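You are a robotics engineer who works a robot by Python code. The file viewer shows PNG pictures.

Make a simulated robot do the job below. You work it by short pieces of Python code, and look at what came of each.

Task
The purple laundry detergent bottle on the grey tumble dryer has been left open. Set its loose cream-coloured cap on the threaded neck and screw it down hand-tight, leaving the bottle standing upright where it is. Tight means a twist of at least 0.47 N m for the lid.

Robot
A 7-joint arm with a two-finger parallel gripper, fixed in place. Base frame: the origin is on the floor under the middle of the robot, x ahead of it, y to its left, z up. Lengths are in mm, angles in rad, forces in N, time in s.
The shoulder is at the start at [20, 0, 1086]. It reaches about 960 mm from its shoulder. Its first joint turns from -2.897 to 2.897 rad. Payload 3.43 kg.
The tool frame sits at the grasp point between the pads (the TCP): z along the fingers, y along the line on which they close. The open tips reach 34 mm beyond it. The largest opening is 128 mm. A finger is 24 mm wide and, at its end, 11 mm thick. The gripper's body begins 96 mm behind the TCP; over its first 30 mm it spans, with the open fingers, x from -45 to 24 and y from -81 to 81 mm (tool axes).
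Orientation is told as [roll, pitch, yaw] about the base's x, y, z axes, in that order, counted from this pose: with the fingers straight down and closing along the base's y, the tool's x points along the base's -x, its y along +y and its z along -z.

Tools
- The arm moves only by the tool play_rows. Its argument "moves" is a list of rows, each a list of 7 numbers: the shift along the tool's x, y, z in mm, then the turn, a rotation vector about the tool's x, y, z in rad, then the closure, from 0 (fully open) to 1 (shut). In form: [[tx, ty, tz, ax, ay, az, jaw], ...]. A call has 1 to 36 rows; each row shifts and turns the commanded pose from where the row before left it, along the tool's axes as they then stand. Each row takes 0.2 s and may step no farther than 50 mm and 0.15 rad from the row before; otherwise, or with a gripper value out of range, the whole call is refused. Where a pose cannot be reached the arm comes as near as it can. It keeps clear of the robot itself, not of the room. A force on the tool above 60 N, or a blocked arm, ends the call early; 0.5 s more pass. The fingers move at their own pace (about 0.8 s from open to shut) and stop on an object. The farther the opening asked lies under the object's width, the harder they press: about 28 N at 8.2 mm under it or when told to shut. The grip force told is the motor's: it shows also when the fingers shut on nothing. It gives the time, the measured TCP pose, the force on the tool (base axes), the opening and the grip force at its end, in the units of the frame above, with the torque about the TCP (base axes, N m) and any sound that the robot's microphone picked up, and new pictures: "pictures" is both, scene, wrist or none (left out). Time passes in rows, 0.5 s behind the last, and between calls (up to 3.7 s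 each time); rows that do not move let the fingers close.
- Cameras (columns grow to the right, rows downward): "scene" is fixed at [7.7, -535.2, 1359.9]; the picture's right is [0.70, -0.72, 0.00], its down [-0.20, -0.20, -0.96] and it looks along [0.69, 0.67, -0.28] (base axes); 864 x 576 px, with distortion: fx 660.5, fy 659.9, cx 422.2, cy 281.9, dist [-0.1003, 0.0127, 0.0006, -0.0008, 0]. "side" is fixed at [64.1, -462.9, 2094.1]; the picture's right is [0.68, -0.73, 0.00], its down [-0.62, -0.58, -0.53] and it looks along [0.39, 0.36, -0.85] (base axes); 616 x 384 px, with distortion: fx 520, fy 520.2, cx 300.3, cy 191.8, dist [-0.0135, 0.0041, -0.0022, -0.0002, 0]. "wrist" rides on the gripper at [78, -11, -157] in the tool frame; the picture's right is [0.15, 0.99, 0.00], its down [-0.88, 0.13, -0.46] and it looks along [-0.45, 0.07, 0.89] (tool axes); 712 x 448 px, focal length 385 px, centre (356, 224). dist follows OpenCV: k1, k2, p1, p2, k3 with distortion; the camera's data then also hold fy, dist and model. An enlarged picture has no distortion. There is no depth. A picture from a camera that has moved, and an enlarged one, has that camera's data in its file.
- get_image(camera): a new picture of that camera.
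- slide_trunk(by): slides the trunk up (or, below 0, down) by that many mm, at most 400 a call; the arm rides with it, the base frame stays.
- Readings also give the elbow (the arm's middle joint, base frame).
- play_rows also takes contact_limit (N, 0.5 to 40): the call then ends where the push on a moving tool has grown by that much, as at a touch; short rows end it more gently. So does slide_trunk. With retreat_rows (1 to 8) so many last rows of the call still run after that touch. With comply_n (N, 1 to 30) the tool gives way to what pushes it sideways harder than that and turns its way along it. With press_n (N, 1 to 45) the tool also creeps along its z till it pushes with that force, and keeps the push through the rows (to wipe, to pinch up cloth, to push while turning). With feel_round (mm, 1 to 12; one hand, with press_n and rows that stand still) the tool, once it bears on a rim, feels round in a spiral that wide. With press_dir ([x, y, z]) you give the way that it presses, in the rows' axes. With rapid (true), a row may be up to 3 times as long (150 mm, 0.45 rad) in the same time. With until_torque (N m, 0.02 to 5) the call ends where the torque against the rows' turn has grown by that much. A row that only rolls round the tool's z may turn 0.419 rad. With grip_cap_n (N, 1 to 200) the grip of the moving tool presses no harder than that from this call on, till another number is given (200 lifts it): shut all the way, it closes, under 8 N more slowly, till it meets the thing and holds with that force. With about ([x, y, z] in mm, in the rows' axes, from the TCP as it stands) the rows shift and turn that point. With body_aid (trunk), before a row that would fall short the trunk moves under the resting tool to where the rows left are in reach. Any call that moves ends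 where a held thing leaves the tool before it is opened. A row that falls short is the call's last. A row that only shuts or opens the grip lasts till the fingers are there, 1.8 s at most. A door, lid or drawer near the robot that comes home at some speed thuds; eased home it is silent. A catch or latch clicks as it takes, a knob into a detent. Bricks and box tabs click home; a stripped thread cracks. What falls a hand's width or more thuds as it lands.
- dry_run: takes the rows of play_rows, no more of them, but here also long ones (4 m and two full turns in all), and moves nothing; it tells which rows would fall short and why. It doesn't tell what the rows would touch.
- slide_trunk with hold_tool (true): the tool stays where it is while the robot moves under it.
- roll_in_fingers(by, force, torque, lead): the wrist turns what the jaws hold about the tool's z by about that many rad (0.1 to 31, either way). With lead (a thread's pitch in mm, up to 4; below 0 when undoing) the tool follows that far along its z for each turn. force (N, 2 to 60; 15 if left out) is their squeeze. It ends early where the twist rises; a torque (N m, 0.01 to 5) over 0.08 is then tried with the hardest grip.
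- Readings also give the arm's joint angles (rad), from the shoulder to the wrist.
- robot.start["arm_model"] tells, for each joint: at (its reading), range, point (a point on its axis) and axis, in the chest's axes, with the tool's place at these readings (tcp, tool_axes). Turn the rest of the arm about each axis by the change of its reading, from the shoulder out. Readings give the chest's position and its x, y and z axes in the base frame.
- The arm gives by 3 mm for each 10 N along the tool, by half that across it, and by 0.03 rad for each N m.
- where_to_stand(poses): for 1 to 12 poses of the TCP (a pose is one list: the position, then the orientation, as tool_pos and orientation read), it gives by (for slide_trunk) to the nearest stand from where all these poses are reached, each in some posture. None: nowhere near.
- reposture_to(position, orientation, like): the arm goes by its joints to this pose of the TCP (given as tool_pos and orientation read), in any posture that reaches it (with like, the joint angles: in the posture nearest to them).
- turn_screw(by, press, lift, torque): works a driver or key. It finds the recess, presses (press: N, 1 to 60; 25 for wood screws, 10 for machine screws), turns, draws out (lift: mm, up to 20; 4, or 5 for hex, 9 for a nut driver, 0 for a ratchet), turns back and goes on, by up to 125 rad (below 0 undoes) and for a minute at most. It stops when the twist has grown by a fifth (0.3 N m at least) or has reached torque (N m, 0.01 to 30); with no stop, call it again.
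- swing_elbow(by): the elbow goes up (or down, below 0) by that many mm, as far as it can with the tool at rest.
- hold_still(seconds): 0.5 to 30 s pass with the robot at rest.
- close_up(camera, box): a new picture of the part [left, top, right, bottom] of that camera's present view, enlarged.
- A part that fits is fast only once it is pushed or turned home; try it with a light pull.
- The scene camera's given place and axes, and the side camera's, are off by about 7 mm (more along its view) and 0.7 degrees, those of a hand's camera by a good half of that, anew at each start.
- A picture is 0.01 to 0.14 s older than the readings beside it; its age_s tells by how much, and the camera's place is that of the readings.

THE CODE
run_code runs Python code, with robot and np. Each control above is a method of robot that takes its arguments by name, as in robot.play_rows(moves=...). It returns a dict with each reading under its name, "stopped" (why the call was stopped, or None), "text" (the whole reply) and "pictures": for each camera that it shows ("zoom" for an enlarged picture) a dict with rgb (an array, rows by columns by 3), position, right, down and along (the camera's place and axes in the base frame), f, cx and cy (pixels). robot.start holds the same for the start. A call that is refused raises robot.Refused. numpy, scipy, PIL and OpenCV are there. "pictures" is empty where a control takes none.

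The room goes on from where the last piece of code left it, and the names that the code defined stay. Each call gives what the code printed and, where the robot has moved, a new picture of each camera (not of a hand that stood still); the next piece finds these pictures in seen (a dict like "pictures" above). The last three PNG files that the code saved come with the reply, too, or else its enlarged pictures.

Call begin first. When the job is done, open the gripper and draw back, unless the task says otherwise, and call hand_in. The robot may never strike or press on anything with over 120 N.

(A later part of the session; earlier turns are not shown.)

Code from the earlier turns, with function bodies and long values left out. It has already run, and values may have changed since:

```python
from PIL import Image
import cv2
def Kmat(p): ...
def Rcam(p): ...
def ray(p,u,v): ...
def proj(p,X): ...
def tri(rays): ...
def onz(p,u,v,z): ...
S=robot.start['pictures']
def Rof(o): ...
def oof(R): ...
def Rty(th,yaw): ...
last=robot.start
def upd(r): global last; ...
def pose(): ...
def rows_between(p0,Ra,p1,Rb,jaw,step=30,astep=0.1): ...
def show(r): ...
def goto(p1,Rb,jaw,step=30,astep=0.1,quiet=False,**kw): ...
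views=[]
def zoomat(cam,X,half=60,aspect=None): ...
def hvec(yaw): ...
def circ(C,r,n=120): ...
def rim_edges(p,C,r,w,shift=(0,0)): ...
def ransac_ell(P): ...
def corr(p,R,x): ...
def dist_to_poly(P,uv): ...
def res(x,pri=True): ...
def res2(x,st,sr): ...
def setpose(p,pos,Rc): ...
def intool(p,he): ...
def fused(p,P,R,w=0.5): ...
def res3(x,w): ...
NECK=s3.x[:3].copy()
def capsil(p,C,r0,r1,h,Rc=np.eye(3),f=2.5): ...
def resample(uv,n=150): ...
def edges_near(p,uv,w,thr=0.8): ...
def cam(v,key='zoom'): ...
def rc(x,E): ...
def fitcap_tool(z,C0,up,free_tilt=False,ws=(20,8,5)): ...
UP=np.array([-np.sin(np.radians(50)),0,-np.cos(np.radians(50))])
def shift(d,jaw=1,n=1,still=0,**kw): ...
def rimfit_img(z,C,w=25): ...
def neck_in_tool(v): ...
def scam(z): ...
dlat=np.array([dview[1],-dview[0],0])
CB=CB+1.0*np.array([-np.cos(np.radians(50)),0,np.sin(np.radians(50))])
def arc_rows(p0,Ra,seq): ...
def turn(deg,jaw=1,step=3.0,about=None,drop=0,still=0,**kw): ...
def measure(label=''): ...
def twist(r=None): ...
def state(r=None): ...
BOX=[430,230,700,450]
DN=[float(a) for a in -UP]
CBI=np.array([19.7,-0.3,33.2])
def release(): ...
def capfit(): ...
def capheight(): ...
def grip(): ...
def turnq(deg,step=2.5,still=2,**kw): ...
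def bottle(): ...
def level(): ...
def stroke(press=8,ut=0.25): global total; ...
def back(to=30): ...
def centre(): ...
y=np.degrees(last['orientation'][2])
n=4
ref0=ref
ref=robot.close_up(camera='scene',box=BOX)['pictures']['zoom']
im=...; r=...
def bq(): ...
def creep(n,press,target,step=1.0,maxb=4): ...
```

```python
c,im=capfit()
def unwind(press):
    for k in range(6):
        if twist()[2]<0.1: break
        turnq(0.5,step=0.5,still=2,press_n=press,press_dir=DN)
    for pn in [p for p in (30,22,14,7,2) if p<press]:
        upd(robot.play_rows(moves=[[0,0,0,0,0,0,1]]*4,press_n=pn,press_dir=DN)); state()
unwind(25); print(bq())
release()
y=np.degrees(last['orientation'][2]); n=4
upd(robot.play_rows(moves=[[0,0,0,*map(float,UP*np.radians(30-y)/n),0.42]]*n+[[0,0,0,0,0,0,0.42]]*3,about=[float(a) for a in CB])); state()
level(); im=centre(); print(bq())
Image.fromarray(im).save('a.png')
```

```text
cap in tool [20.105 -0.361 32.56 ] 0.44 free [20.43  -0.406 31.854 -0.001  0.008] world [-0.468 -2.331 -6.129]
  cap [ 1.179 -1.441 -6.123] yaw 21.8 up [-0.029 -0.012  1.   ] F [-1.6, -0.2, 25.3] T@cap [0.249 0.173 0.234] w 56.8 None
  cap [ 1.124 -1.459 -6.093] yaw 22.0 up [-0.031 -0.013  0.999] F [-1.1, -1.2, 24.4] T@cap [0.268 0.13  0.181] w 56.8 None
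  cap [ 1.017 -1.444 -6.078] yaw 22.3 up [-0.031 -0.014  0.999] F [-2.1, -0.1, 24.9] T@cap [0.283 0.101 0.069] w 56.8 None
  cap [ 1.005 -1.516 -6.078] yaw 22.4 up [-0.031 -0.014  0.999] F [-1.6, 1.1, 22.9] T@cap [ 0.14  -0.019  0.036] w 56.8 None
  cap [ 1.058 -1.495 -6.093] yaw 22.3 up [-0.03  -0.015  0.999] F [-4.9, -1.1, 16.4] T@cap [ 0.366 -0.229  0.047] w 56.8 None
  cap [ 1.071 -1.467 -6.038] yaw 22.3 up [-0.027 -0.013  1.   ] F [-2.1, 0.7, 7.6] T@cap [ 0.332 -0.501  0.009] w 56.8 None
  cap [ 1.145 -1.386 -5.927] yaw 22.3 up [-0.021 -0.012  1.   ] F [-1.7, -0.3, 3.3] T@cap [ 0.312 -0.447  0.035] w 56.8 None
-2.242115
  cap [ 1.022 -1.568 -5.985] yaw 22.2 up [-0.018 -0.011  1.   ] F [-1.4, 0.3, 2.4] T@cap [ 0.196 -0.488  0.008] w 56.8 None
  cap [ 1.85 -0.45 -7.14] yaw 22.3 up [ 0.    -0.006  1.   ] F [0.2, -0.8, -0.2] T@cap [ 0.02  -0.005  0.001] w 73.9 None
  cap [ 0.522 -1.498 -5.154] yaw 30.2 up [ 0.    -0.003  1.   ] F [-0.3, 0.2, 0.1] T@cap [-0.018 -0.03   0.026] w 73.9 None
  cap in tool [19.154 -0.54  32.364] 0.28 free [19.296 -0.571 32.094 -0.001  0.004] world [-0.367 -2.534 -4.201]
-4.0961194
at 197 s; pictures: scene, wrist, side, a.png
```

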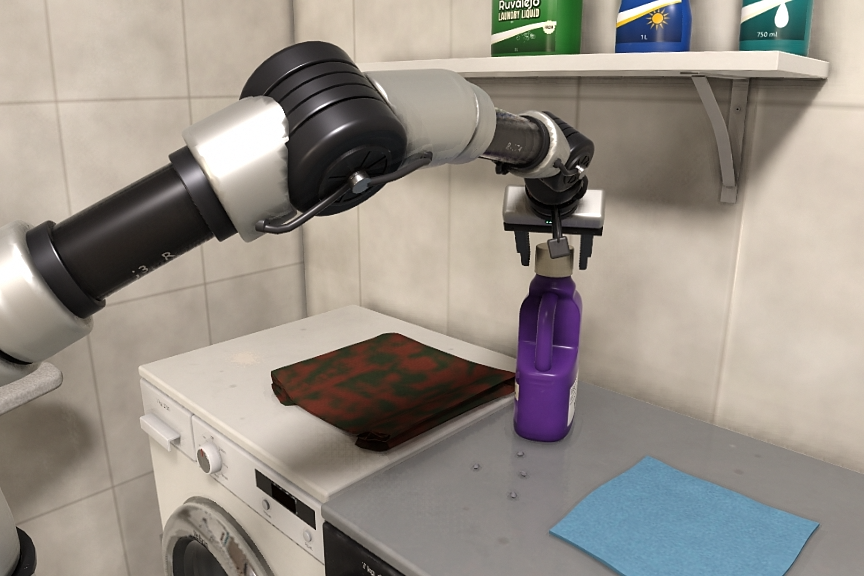

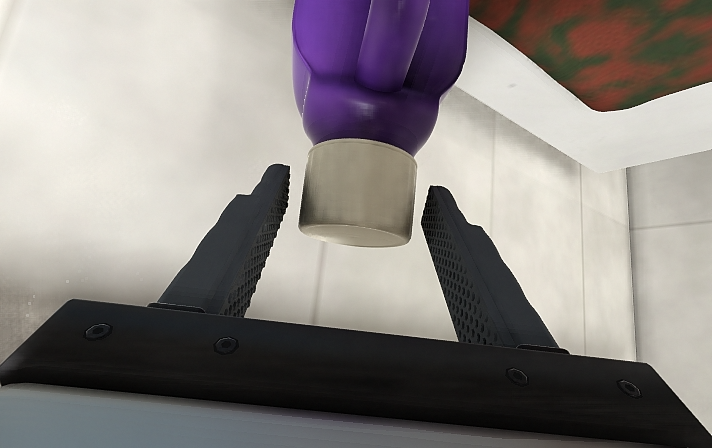

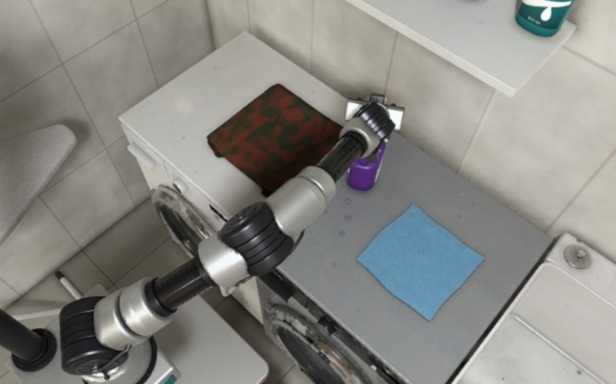

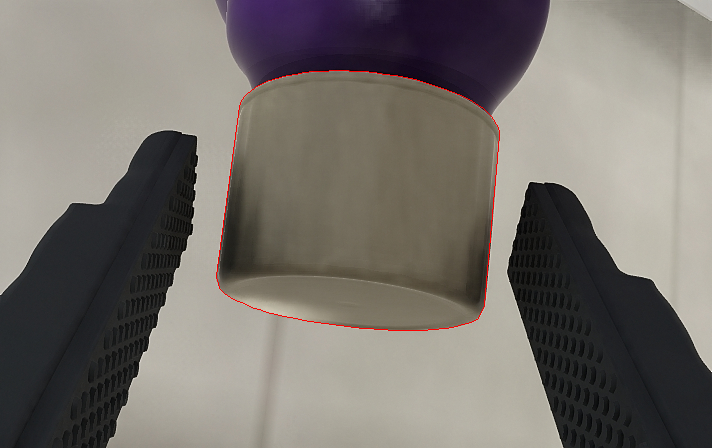

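```python
grip()
c0_,im=capfit()
for pn in (10,18,26,32,38):
    r=upd(robot.play_rows(moves=[[0,0,0,0,0,0,1]]*5,press_n=pn,press_dir=DN)); state()
    if pn>=26:
        c,im=capfit()
        if abs((c-c0_)@UP)>1.5: print('slip'); break
print(bq())
Image.fromarray(im).save('a.png')
```

```text
cap [ 0.522 -1.598 -5.154] yaw 30.2 up [ 0.    -0.003  1.   ] F [-0.2, 0.1, -0.1] T@cap [ 0.027  0.012 -0.023] w 56.1 None
  grip 27.7
  cap in tool [19.145 -0.32  32.53 ] 0.4 free [19.345 -0.385 32.111 -0.002  0.005] world [-0.363 -2.376 -4.3  ]
  cap [ 0.444 -1.562 -5.14 ] yaw 30.1 up [-0.    -0.005  1.   ] F [3.0, 0.6, 11.2] T@cap [-0.121  0.473  0.084] w 56.1 None
  cap [ 0.625 -1.44  -5.156] yaw 30.2 up [-0.005 -0.008  1.   ] F [2.2, -0.5, 18.2] T@cap [-0.072  0.53   0.132] w 56.1 None
  cap [ 0.827 -1.31  -5.228] yaw 30.3 up [-0.014 -0.011  1.   ] F [0.4, -0.3, 25.4] T@cap [-0.065  0.48   0.207] w 56.1 None
  cap in tool [19.44  -0.263 32.196] 0.48 free [19.649 -0.373 31.779 -0.003  0.005] world [-0.483 -2.273 -4.412]
  cap [ 1.25  -1.347 -5.267] yaw 30.5 up [-0.025 -0.013  1.   ] F [0.6, 0.6, 32.0] T@cap [-0.087  0.442  0.187] w 56.1 None
  cap in tool [19.617 -0.178 31.833] 0.4 free [19.769 -0.279 31.521 -0.003  0.004] world [-0.453 -2.435 -4.382]
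  cap [ 2.468 -2.249 -5.548] yaw 30.7 up [-0.032 -0.017  0.999] F [-2.3, -0.3, 37.6] T@cap [-0.083  0.338  0.237] w 56.1 None
  cap in tool [19.687 -0.193 31.534] 0.37 free [19.825 -0.232 31.255 -0.001  0.003] world [ 0.531 -3.502 -4.55 ]
-4.33731
at 205 s; pictures: scene, wrist, side, a.png
```

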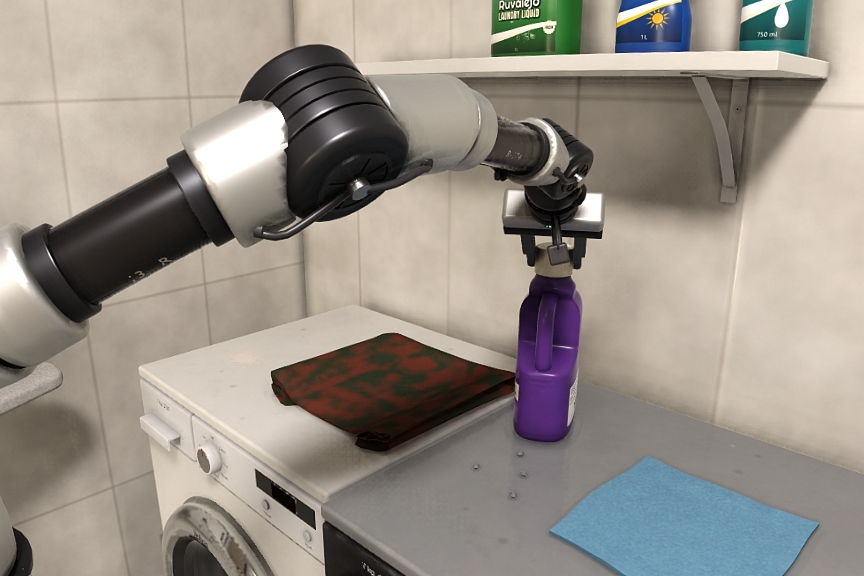

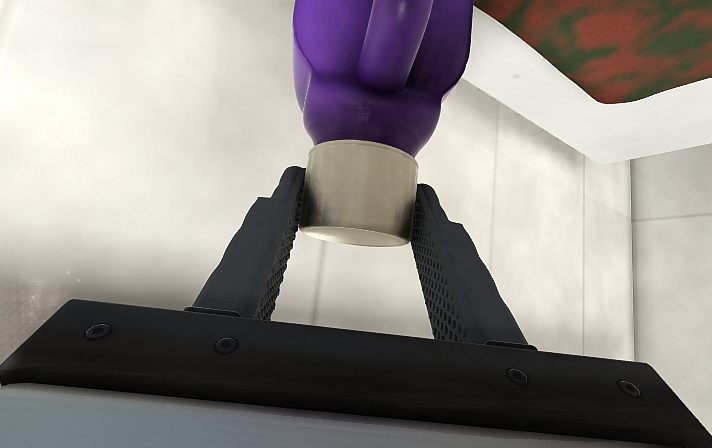

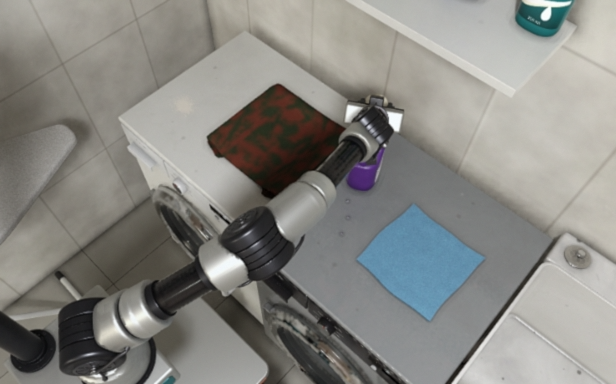

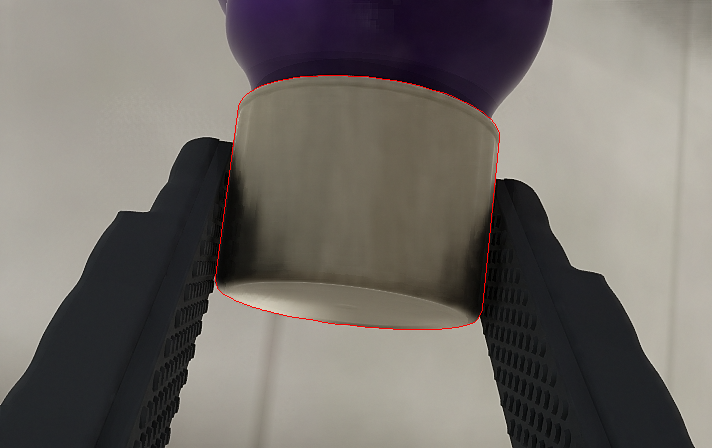

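```python
def creep(n,press,target,step=1.0,maxb=4):
    b0=bq(); z0=(pose()[0]+pose()[1]@CB)[2]
    for k in range(n):
        r=turnq(-step,step=step/2+1e-6,still=2,press_n=press,press_dir=DN)
        b=bq(); print('     twist %.3f bottle px %.1f'%(twist()[2],b))
        if r['stopped'] or twist()[2]>target or abs(b-b0)>maxb or z0-(pose()[0]+pose()[1]@CB)[2]>2.5: break
    print(r['text'])
creep(16,38,0.62,maxb=5)
c,im=capfit(); Image.fromarray(im).save('a.png')
```

```text
cap [ 2.648 -2.319 -5.617] yaw 30.2 up [-0.035 -0.016  0.999] F [0.1, -1.5, 38.0] T@cap [-0.017  0.297  0.531] w 56.1 None
     twist 0.531 bottle px -4.4
  cap [ 2.725 -2.268 -5.602] yaw 29.0 up [-0.036 -0.016  0.999] F [0.1, -0.5, 37.0] T@cap [0.044 0.32  0.567] w 56.1 None
     twist 0.567 bottle px -4.5
  cap [ 2.755 -2.262 -5.672] yaw 28.2 up [-0.037 -0.018  0.999] F [0.1, -0.7, 37.9] T@cap [-0.002  0.317  0.6  ] w 56.1 None
     twist 0.600 bottle px -4.5
  cap [ 0.996 -0.26  -6.657] yaw 27.2 up [-0.038 -0.018  0.999] F [1.0, 1.7, 36.8] T@cap [-0.043  0.379  0.604] w 56.1 None
     twist 0.604 bottle px -4.6
  cap [ 1.072 -0.418 -6.68 ] yaw 26.4 up [-0.043 -0.019  0.999] F [0.3, -0.1, 36.9] T@cap [0.107 0.256 0.523] w 56.1 None
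     twist 0.523 bottle px -5.4
  cap [ 1.065 -0.299 -6.795] yaw 25.3 up [-0.043 -0.018  0.999] F [1.5, -0.1, 37.6] T@cap [0.033 0.412 0.611] w 56.1 None
     twist 0.611 bottle px -6.2
  cap [ 2.571 -0.939 -5.895] yaw 24.3 up [-0.043 -0.017  0.999] F [-1.2, -1.2, 37.1] T@cap [0.204 0.192 0.61 ] w 56.1 None
     twist 0.610 bottle px -6.2
  cap [ 2.549 -1.081 -6.049] yaw 23.5 up [-0.046 -0.018  0.999] F [0.2, -0.7, 36.8] T@cap [0.133 0.315 0.591] w 56.1 None
     twist 0.591 bottle px -7.1
  cap [ 1.126 -1.12  -7.233] yaw 22.5 up [-0.048 -0.016  0.999] F [0.7, -0.7, 38.4] T@cap [0.267 0.372 0.644] w 56.1 None
     twist 0.644 bottle px -7.8
time_s: 214.6
tool_pos: [820.6, -11.3, 1130.6]
orientation: [-0.006, -0.923, 0.393]
ft_force: [0.7, -0.7, 38.4]
mean force: [-2.04, -0.55, 38.1]
torque: [0.46, -0.21, 0.63]
gripper_width: 56.1
finger_force: 27.7
joint angles: [0.518, 0.946, 0.752, 1.143, -0.202, 0.393, -0.511]
elbow: [298.4, -133.6, 1354.8]
joints allow a turn about the tool's z of: [4.189, -2.967]
trunk travel left (down, up): [-230.0, 94.0]
chest position: [-3.1, -0.4, 1167.3]
chest axes: [[1.0, 0.0, 0.0036], [0.0, 1.0, 0.0], [-0.0036, 0.0, 1.0]]
  cap in tool [19.694 -0.135 30.721] 0.44 free [19.921 -0.221 30.236 -0.004  0.005] world [-1.613 -2.273 -5.782]
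at 215 s; pictures: scene, wrist, side, a.png
```

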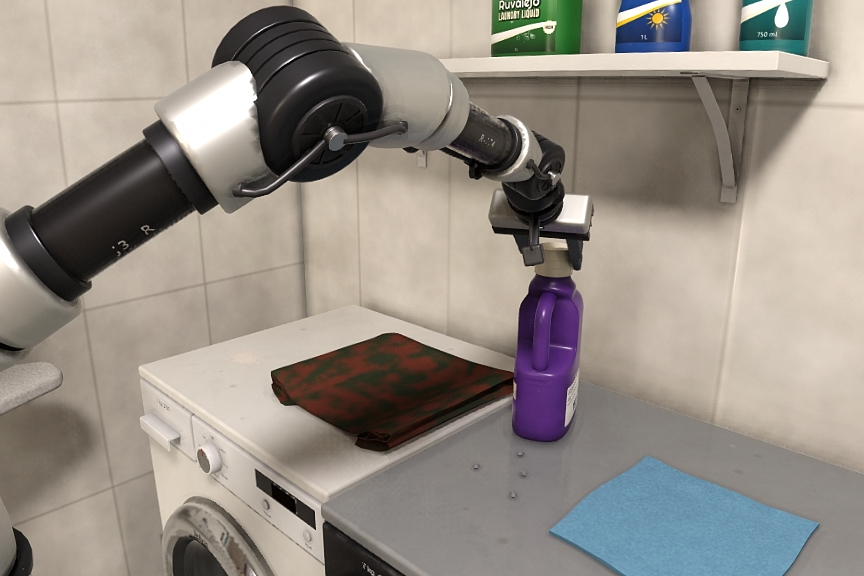

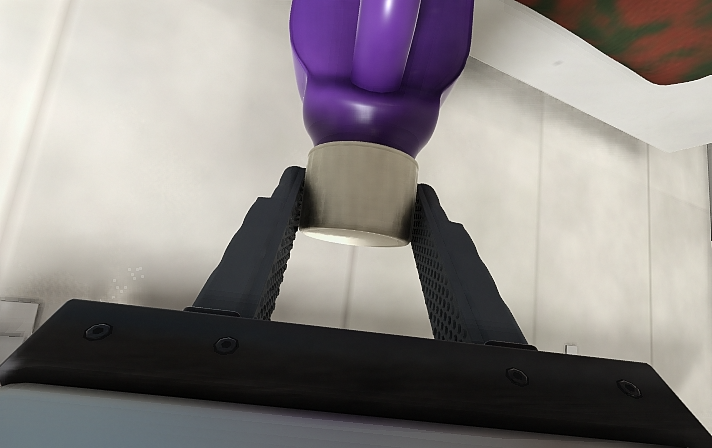

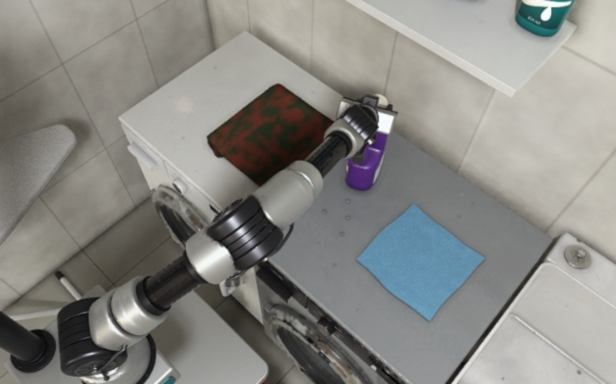

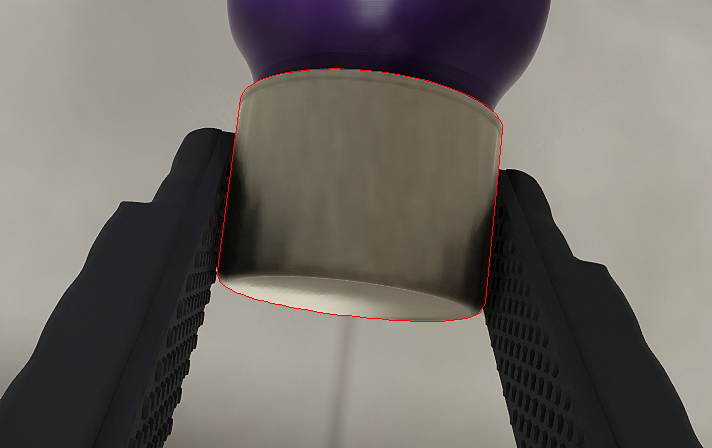

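```python
for pn in (42,45):
    r=upd(robot.play_rows(moves=[[0,0,0,0,0,0,1]]*4,press_n=pn,press_dir=DN)); state()
creep(10,45,0.74,maxb=5)
c,im=capfit(); Image.fromarray(im).save('a.png')
h,z=capheight(); print(h); Image.fromarray(z['rgb']).save('b.png')
```

```text
cap [ 1.198 -1.101 -7.316] yaw 22.5 up [-0.05  -0.014  0.999] F [-0.7, -0.3, 41.6] T@cap [0.187 0.402 0.57 ] w 56.6 None
  cap [ 2.24  -0.842 -7.091] yaw 22.3 up [-0.056 -0.019  0.998] F [-1.1, 0.1, 44.3] T@cap [0.121 0.278 0.382] w 56.4 None
  cap [ 3.39  -1.613 -8.255] yaw 21.3 up [-0.052 -0.018  0.998] F [-2.0, 0.8, 43.8] T@cap [0.171 0.186 0.557] w 56.4 None
     twist 0.557 bottle px -7.9
  cap [  1.546  -0.495 -10.16 ] yaw 20.3 up [-0.058 -0.021  0.998] F [-1.6, -1.6, 42.7] T@cap [0.216 0.265 0.715] w 56.1 None
     twist 0.715 bottle px -7.9
time_s: 218.6
tool_pos: [820.5, -10.4, 1127.5]
orientation: [-0.001, -0.934, 0.354]
ft_force: [-1.6, -1.6, 42.7]
mean force: [-1.61, -0.77, 43.26]
torque: [0.39, -0.32, 0.7]
gripper_width: 56.1
finger_force: 26.9
joint angles: [0.504, 0.929, 0.719, 1.176, -0.201, 0.34, -0.466]
elbow: [295.2, -126.2, 1358.3]
joints allow a turn about the tool's z of: [4.189, -3.142]
trunk travel left (down, up): [-230.0, 94.0]
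chest position: [-3.1, 0.0, 1166.8]
chest axes: [[1.0, 0.0, 0.0042], [0.0, 1.0, 0.0], [-0.0042, 0.0, 1.0]]
  cap in tool [21.921 -0.26  30.67 ] 0.58 free [21.832 -0.204 30.819  0.003 -0.006] world [ -2.483  -2.151 -10.502]
-6.011758030166597
at 219 s; pictures: scene, wrist, side, a.png, b.png
```

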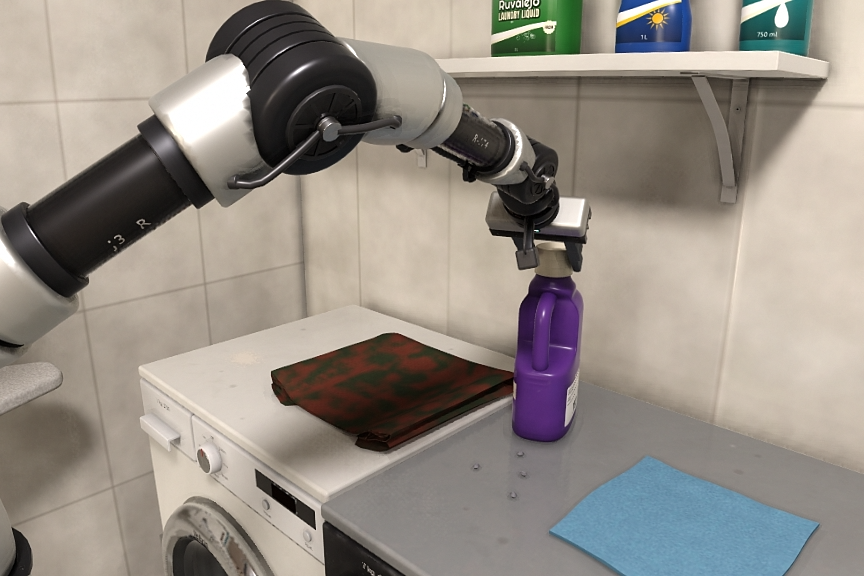

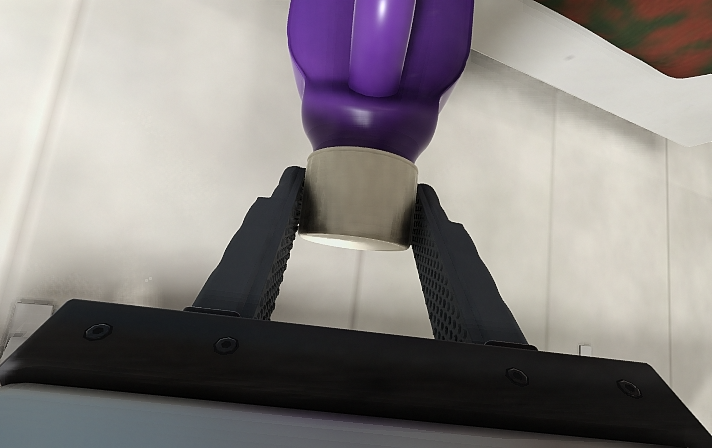

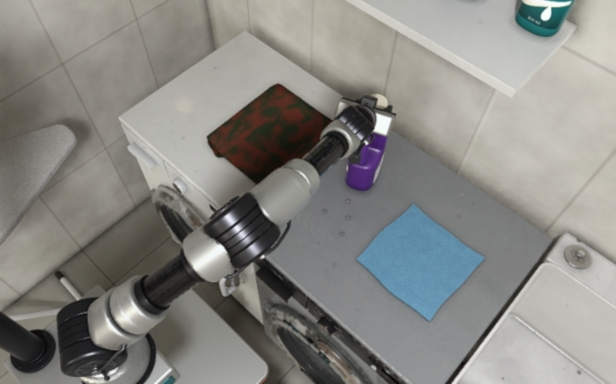

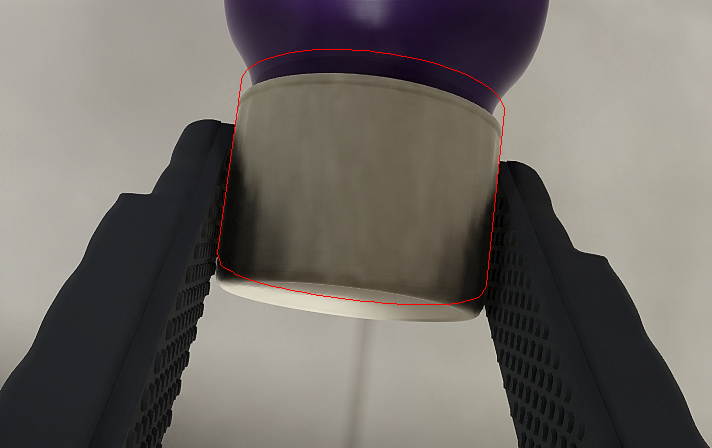

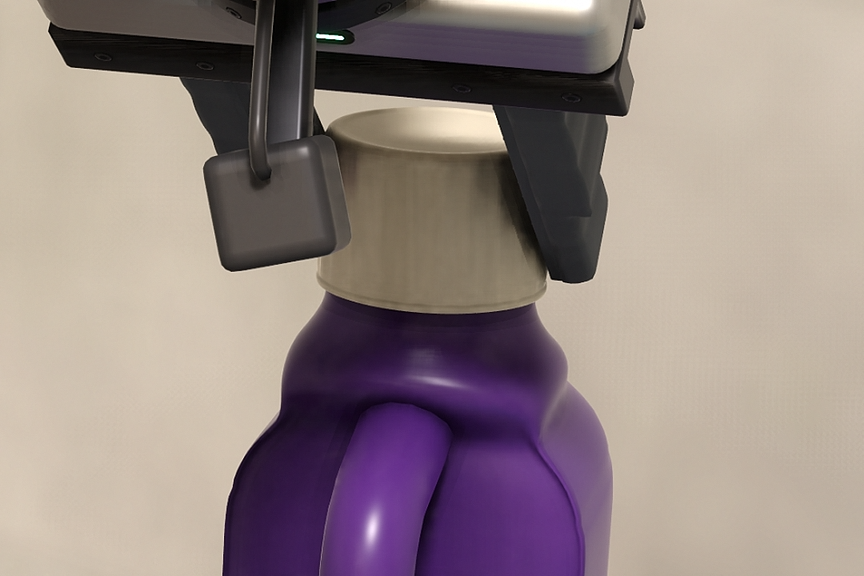

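```python
upd(robot.play_rows(moves=[[0,0,0,0,0,0,1]]*3,press_n=37,press_dir=DN)); state()
for k in range(6):
    if twist()[2]<0.22: break
    turnq(0.4,step=0.4,still=2,press_n=35,press_dir=DN)
for pn,g in [(28,200),(20,200),(20,17),(13,17),(13,11),(7,11),(7,6),(3,6),(1.5,3)]:
    r=upd(robot.play_rows(moves=[[0,0,0,0,0,0,1]]*4,press_n=pn,press_dir=DN,grip_cap_n=g)); state(); print('    ',pn,g,r['finger_force'],round(bq(),1))
    if twist()[2]>0.25: turnq(0.3,step=0.4,still=2,press_n=pn,press_dir=DN)
    if r['stopped']: break
```

```text
cap [  1.602  -0.545 -10.244] yaw 20.2 up [-0.059 -0.02   0.998] F [-2.5, 0.5, 37.6] T@cap [ 0.141 -0.061  0.559] w 56.1 None
  cap [  1.484  -0.433 -10.192] yaw 20.1 up [-0.056 -0.02   0.998] F [-1.1, -2.1, 35.7] T@cap [ 0.413 -0.115  0.456] w 56.1 None
  cap [  1.557  -0.462 -10.207] yaw 20.2 up [-0.055 -0.019  0.998] F [-3.5, 0.3, 34.3] T@cap [ 0.296 -0.292  0.207] w 56.1 None
  cap [  1.446  -0.573 -10.271] yaw 20.1 up [-0.051 -0.017  0.999] F [-2.2, -0.4, 28.9] T@cap [ 0.343 -0.36   0.174] w 56.1 None
     28 200 27.6 -12.0
  cap [  1.042  -0.612 -10.342] yaw 20.1 up [-0.04  -0.015  0.999] F [-0.2, -1.1, 21.7] T@cap [ 0.337 -0.354  0.165] w 56.1 None
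     20 200 27.6 -12.0
  cap [  1.036  -0.702 -10.357] yaw 20.0 up [-0.04  -0.014  0.999] F [0.5, -0.1, 20.1] T@cap [ 0.151 -0.122  0.134] w 56.7 None
     20 17 17.8 -12.1
  cap [  0.771  -0.706 -10.363] yaw 19.9 up [-0.033 -0.013  0.999] F [-1.5, 0.5, 13.0] T@cap [ 0.156 -0.32   0.075] w 56.7 None
     13 17 17.9 -12.0
  cap [  0.621  -0.756 -10.468] yaw 19.8 up [-0.026 -0.012  1.   ] F [-0.3, 2.0, 13.5] T@cap [-0.03  -0.133  0.071] w 56.8 None
     13 11 11.7 -7.9
  cap [  0.417  -0.722 -10.541] yaw 19.8 up [-0.02  -0.012  1.   ] F [0.2, 0.8, 6.9] T@cap [ 0.086 -0.208  0.05 ] w 56.8 None
     7 11 11.2 -12.1
  cap [  0.19   -0.881 -10.686] yaw 19.9 up [-0.011 -0.008  1.   ] F [-2.1, -0.3, 6.6] T@cap [ 0.038 -0.118  0.084] w 57.0 None
     7 6 6.6 -12.1
  cap [  0.158  -0.836 -10.628] yaw 19.9 up [-0.008 -0.008  1.   ] F [-0.4, -0.4, 4.0] T@cap [ 0.055 -0.132  0.073] w 57.0 None
     3 6 5.7 -12.1
  cap [  0.06   -0.892 -10.684] yaw 20.1 up [-0.005 -0.004  1.   ] F [0.4, 0.1, 2.2] T@cap [ 0.086 -0.057  0.031] w 57.2 None
     1.5 3 3.7 -12.1
at 230 s; pictures: scene, wrist, side, 365_zoom.png, 367_zoom.png, 369_zoom.png
```

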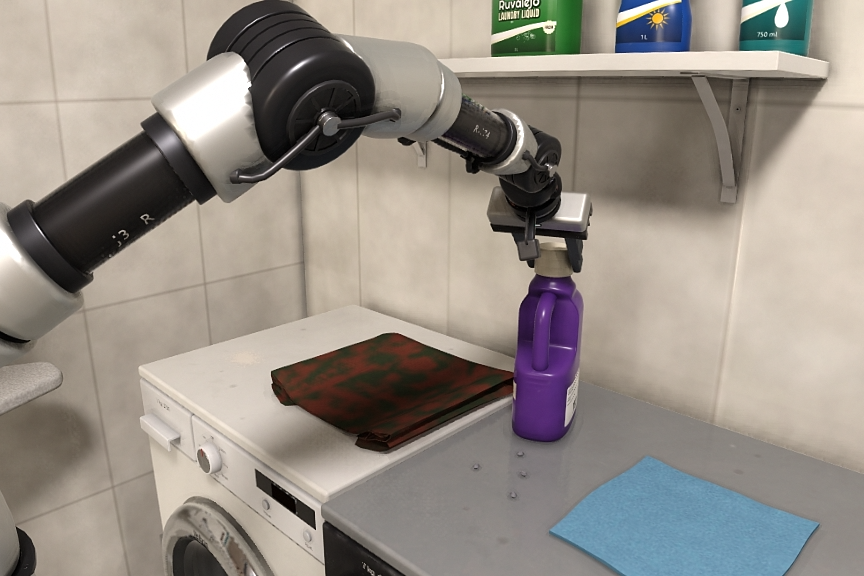

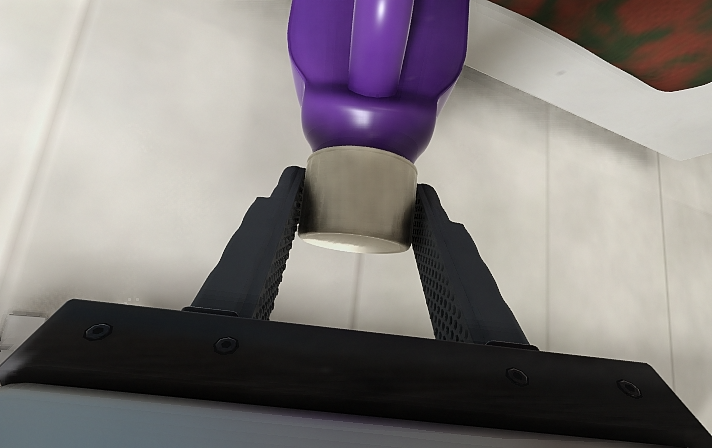

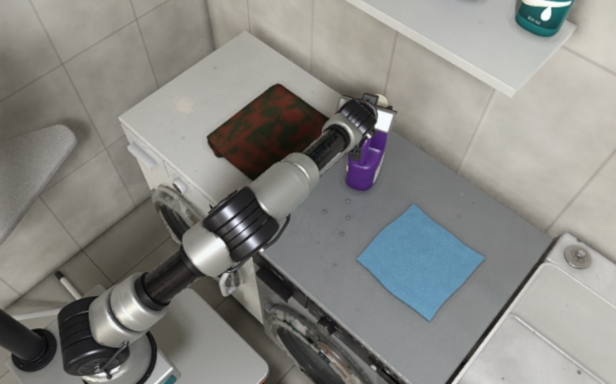

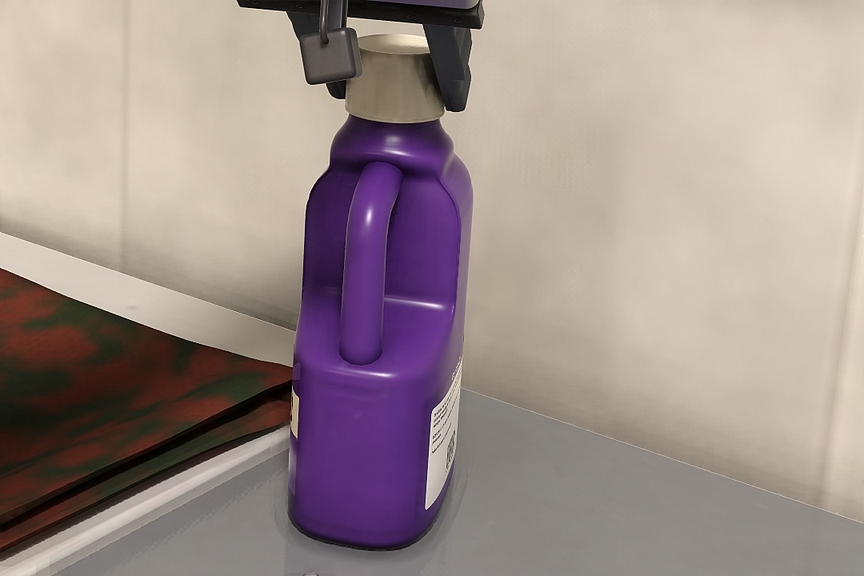

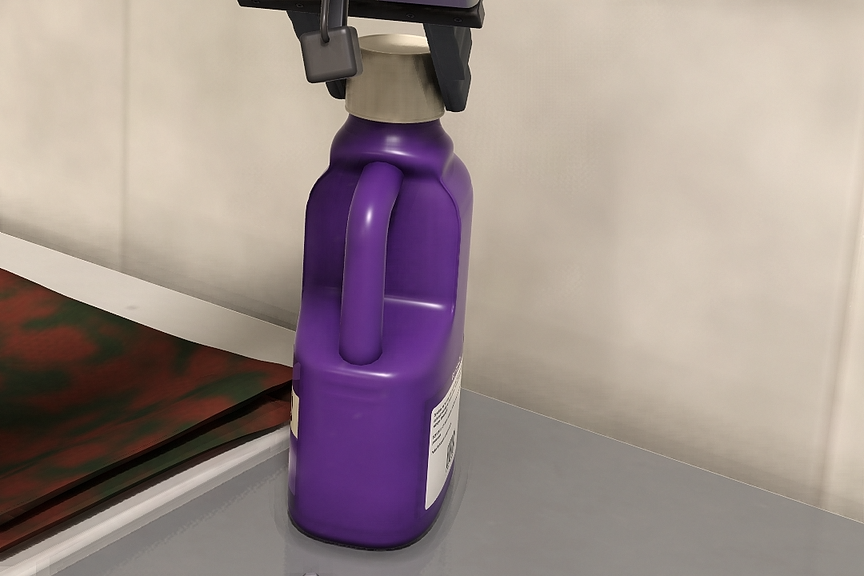

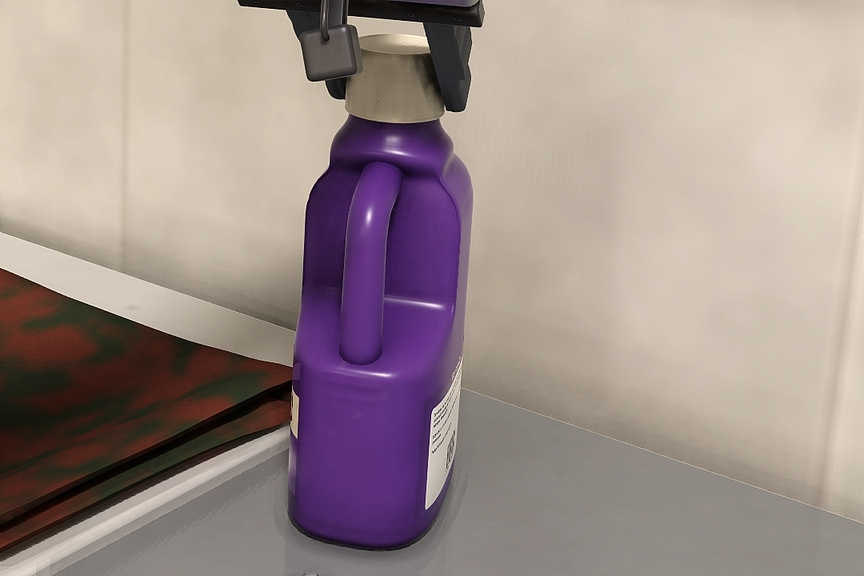

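```python
upd(robot.play_rows(moves=[[0,0,0,0,0,0,0.15]]*3)); state()
P,R=pose()
goto(P+[0,0,12]-hvec(20)*12,R,0.15,step=5,contact_limit=5)
upd(robot.hold_still(seconds=0.5)); state()
P,R=pose()
goto(P-hvec(20)*90+[0,0,25],R,0,step=12)
goto([660,20,1180],Rty(50,-10),0,step=15,astep=0.05,grip_cap_n=200)
upd(robot.hold_still(seconds=2)); show(last)
h,z=capheight(); print('cap bottom vs rim',h); Image.fromarray(z['rgb']).save('a.png')
z2=robot.close_up(camera='scene',box=BOX)['pictures']['zoom']
Image.fromarray(np.hstack([ref0['rgb'][:,200:560],z2['rgb'][:,200:560]])).save('b.png')
v=zoomat('wrist',NECK+[0,0,5],90)
Image.fromarray(v['zoom']['rgb'][::-1,::-1]).save('c.png')
x2,u2,e2,im=fitcap_tool(v['zoom'],v['R'].T@(NECK+[0,-2,-5]-v['tcp']),v['R'].T@[0,0,1],True)
print('cap',v['tcp']+v['R']@x2[:3]-NECK,'axis',v['R']@u2,e2)
```

```text
cap [  1.373  -0.867 -12.012] yaw 20.1 up [-0.003 -0.005  1.   ] F [-0.4, 0.0, 1.1] T@cap [-0.025  0.01  -0.022] w 108.7 None
{'time_s': 232.5, 'stopped': None, 'tool_pos': [810.9, -14.9, 1141.6], 'orientation': [0.003, -0.877, 0.35], 'ft_force': [-0.2, -0.7, -0.1], 'torque': [0.01, 0.0, 0.02], 'gripper_width': 108.7, 'finger_force': 0.0, 'joint angles': [0.506, 0.876, 0.702, 1.18, -0.188, 0.422, -0.447]}
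  cap [-9.827 -5.567  3.588] yaw 20.1 up [-0.003 -0.005  1.   ] F [-0.1, 0.7, 0.7] T@cap [-0.029  0.046  0.01 ] w 108.7 None
{'time_s': 235.0, 'stopped': None, 'tool_pos': [727.4, -45.3, 1164.3], 'orientation': [0.003, -0.88, 0.352], 'ft_force': [0.4, 0.6, -0.6], 'torque': [-0.01, -0.03, 0.01], 'gripper_width': 127.8, 'finger_force': 0.1, 'joint angles': [0.782, 0.682, 0.859, 1.536, -0.115, 0.332, -0.518]}
{'time_s': 237.7, 'stopped': None, 'tool_pos': [658.1, 19.7, 1181.9], 'orientation': [0.006, -0.868, -0.176], 'ft_force': [-0.1, 0.4, 1.0], 'torque': [-0.02, -0.02, -0.01], 'gripper_width': 127.8, 'finger_force': 0.0, 'joint angles': [-0.576, 0.332, -0.555, 1.845, -0.293, 0.176, 0.564]}
{'time_s': 239.7, 'stopped': None, 'tool_pos': [657.9, 19.1, 1182.7], 'orientation': [0.005, -0.868, -0.174], 'ft_force': [-0.2, 0.0, 0.5], 'torque': [0.0, 0.02, 0.02], 'gripper_width': 127.8, 'finger_force': 0.0, 'joint angles': [-0.574, 0.332, -0.553, 1.845, -0.293, 0.176, 0.562]}
cap bottom vs rim -5.875498847289668
cap [-3.028 -0.157 -3.513] axis [-0.002 -0.002  1.   ] 0.24034395158024896
at 240 s; pictures: scene, wrist, side, a.png, b.png, c.png
```

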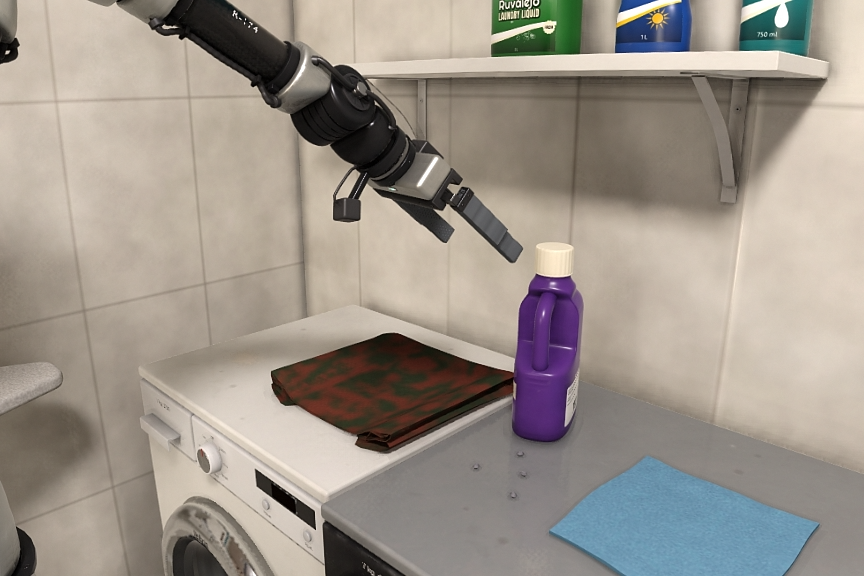

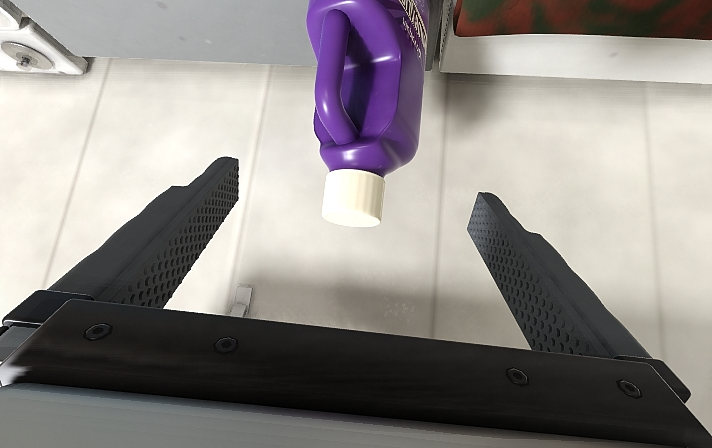

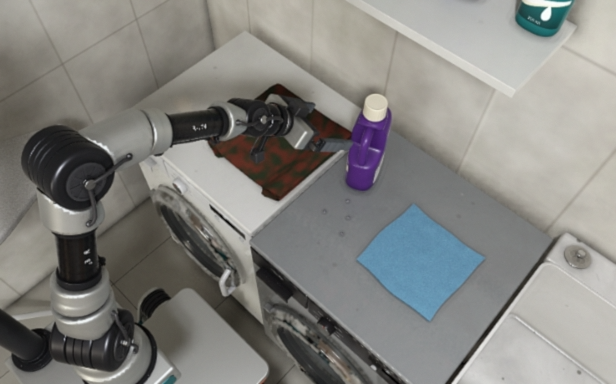

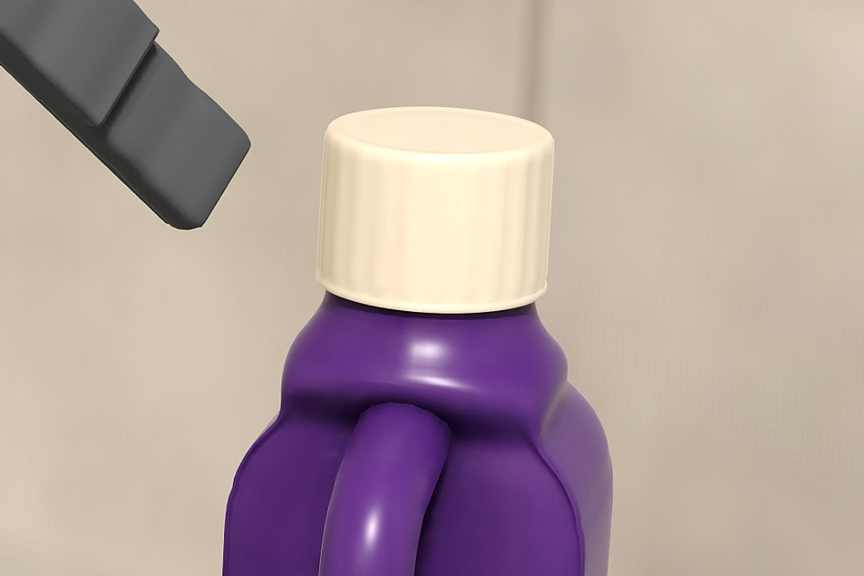

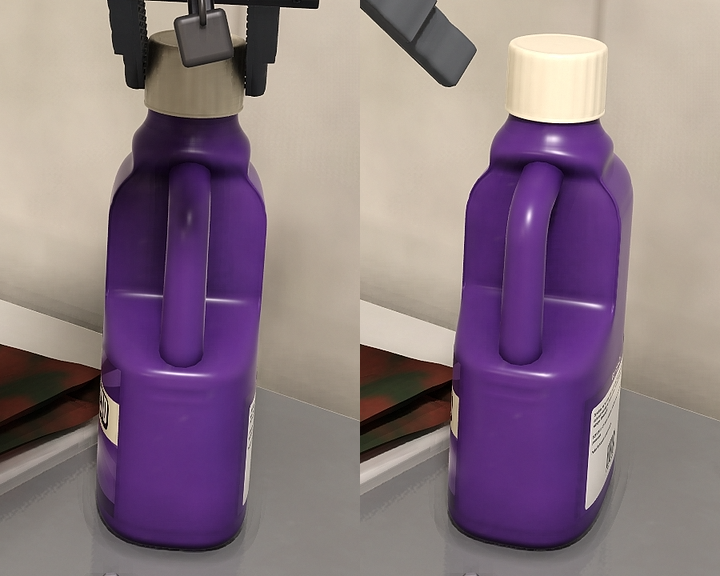

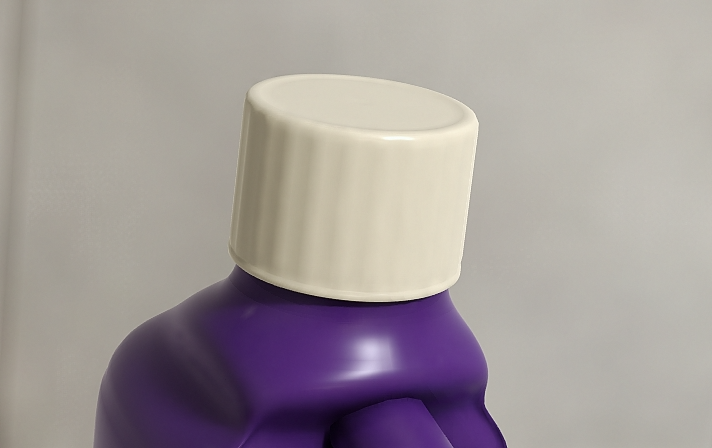

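```python
goto([560,60,1220],Rty(35,0),0,step=15,astep=0.05)
upd(robot.hold_still(seconds=1))
# handle foot: start and now, in the scene camera; its height from the start's wrist view
f0=tri([ray(scam(ref0),381,366),ray(cam(views[7],'full'),318,110)]); print(f0)
zf=f0[0][2]
a=onz(scam(ref0),381,366,zf)-NECK; b=onz(scam(z2),360,364,zf)-NECK-[0,-2,0]
ra=np.hypot(*a[:2]); print(a,b,ra,'turn deg',np.degrees(np.arcsin((b@dlat)/ra)-np.arcsin((a@dlat)/ra)))
sd=robot.get_image(camera='side')['pictures']['side']['rgb']
Image.fromarray(cv2.resize(np.hstack([S['side']['rgb'][70:330,230:500],sd[70:330,230:500]]),None,fx=2,fy=2,interpolation=cv2.INTER_CUBIC)).save('a.png')
```

```text
{'time_s': 241.8, 'stopped': None, 'tool_pos': [561.6, 61.5, 1216.2], 'orientation': [-0.002, -0.613, -0.002], 'ft_force': [-0.3, -0.2, -0.2], 'torque': [-0.02, 0.01, 0.0], 'gripper_width': 127.8, 'finger_force': 0.1, 'joint angles': [-0.473, 0.084, -0.335, 1.887, -0.113, 0.569, 0.227]}
(array([769.607, -47.34 , 965.706]), [1.3, 1.3])
[ -61.962  -42.303 -136.435] [ -68.003  -30.199 -136.435] 75.02580602465089 turn deg -10.304324130770231
at 243 s; pictures: scene, wrist, side, a.png
```

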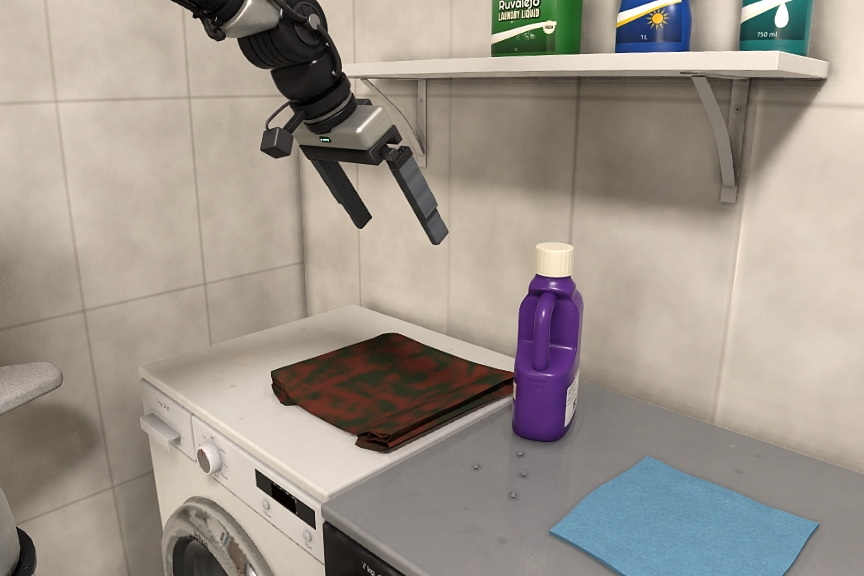

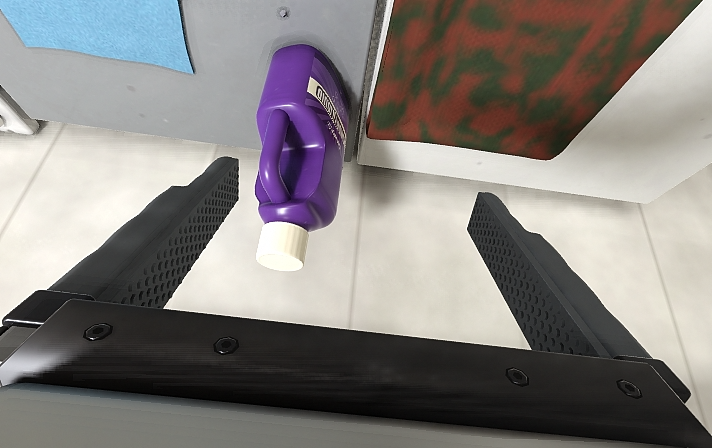

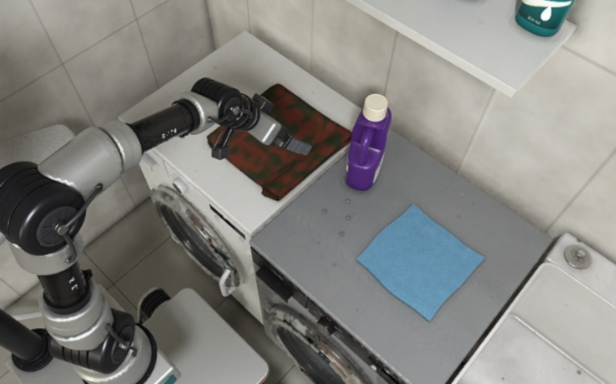

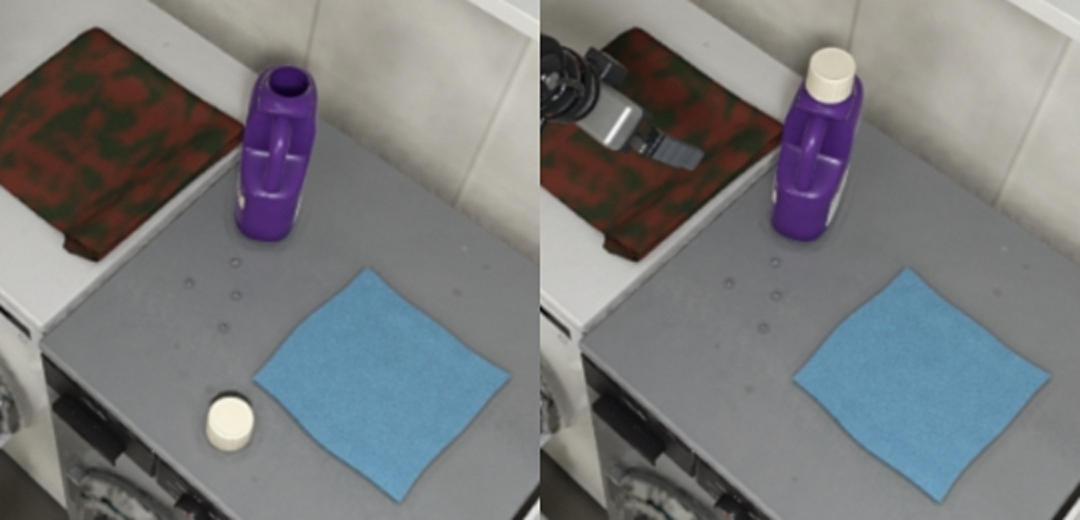

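Request:
hand_in()

```text
Handed in.
```

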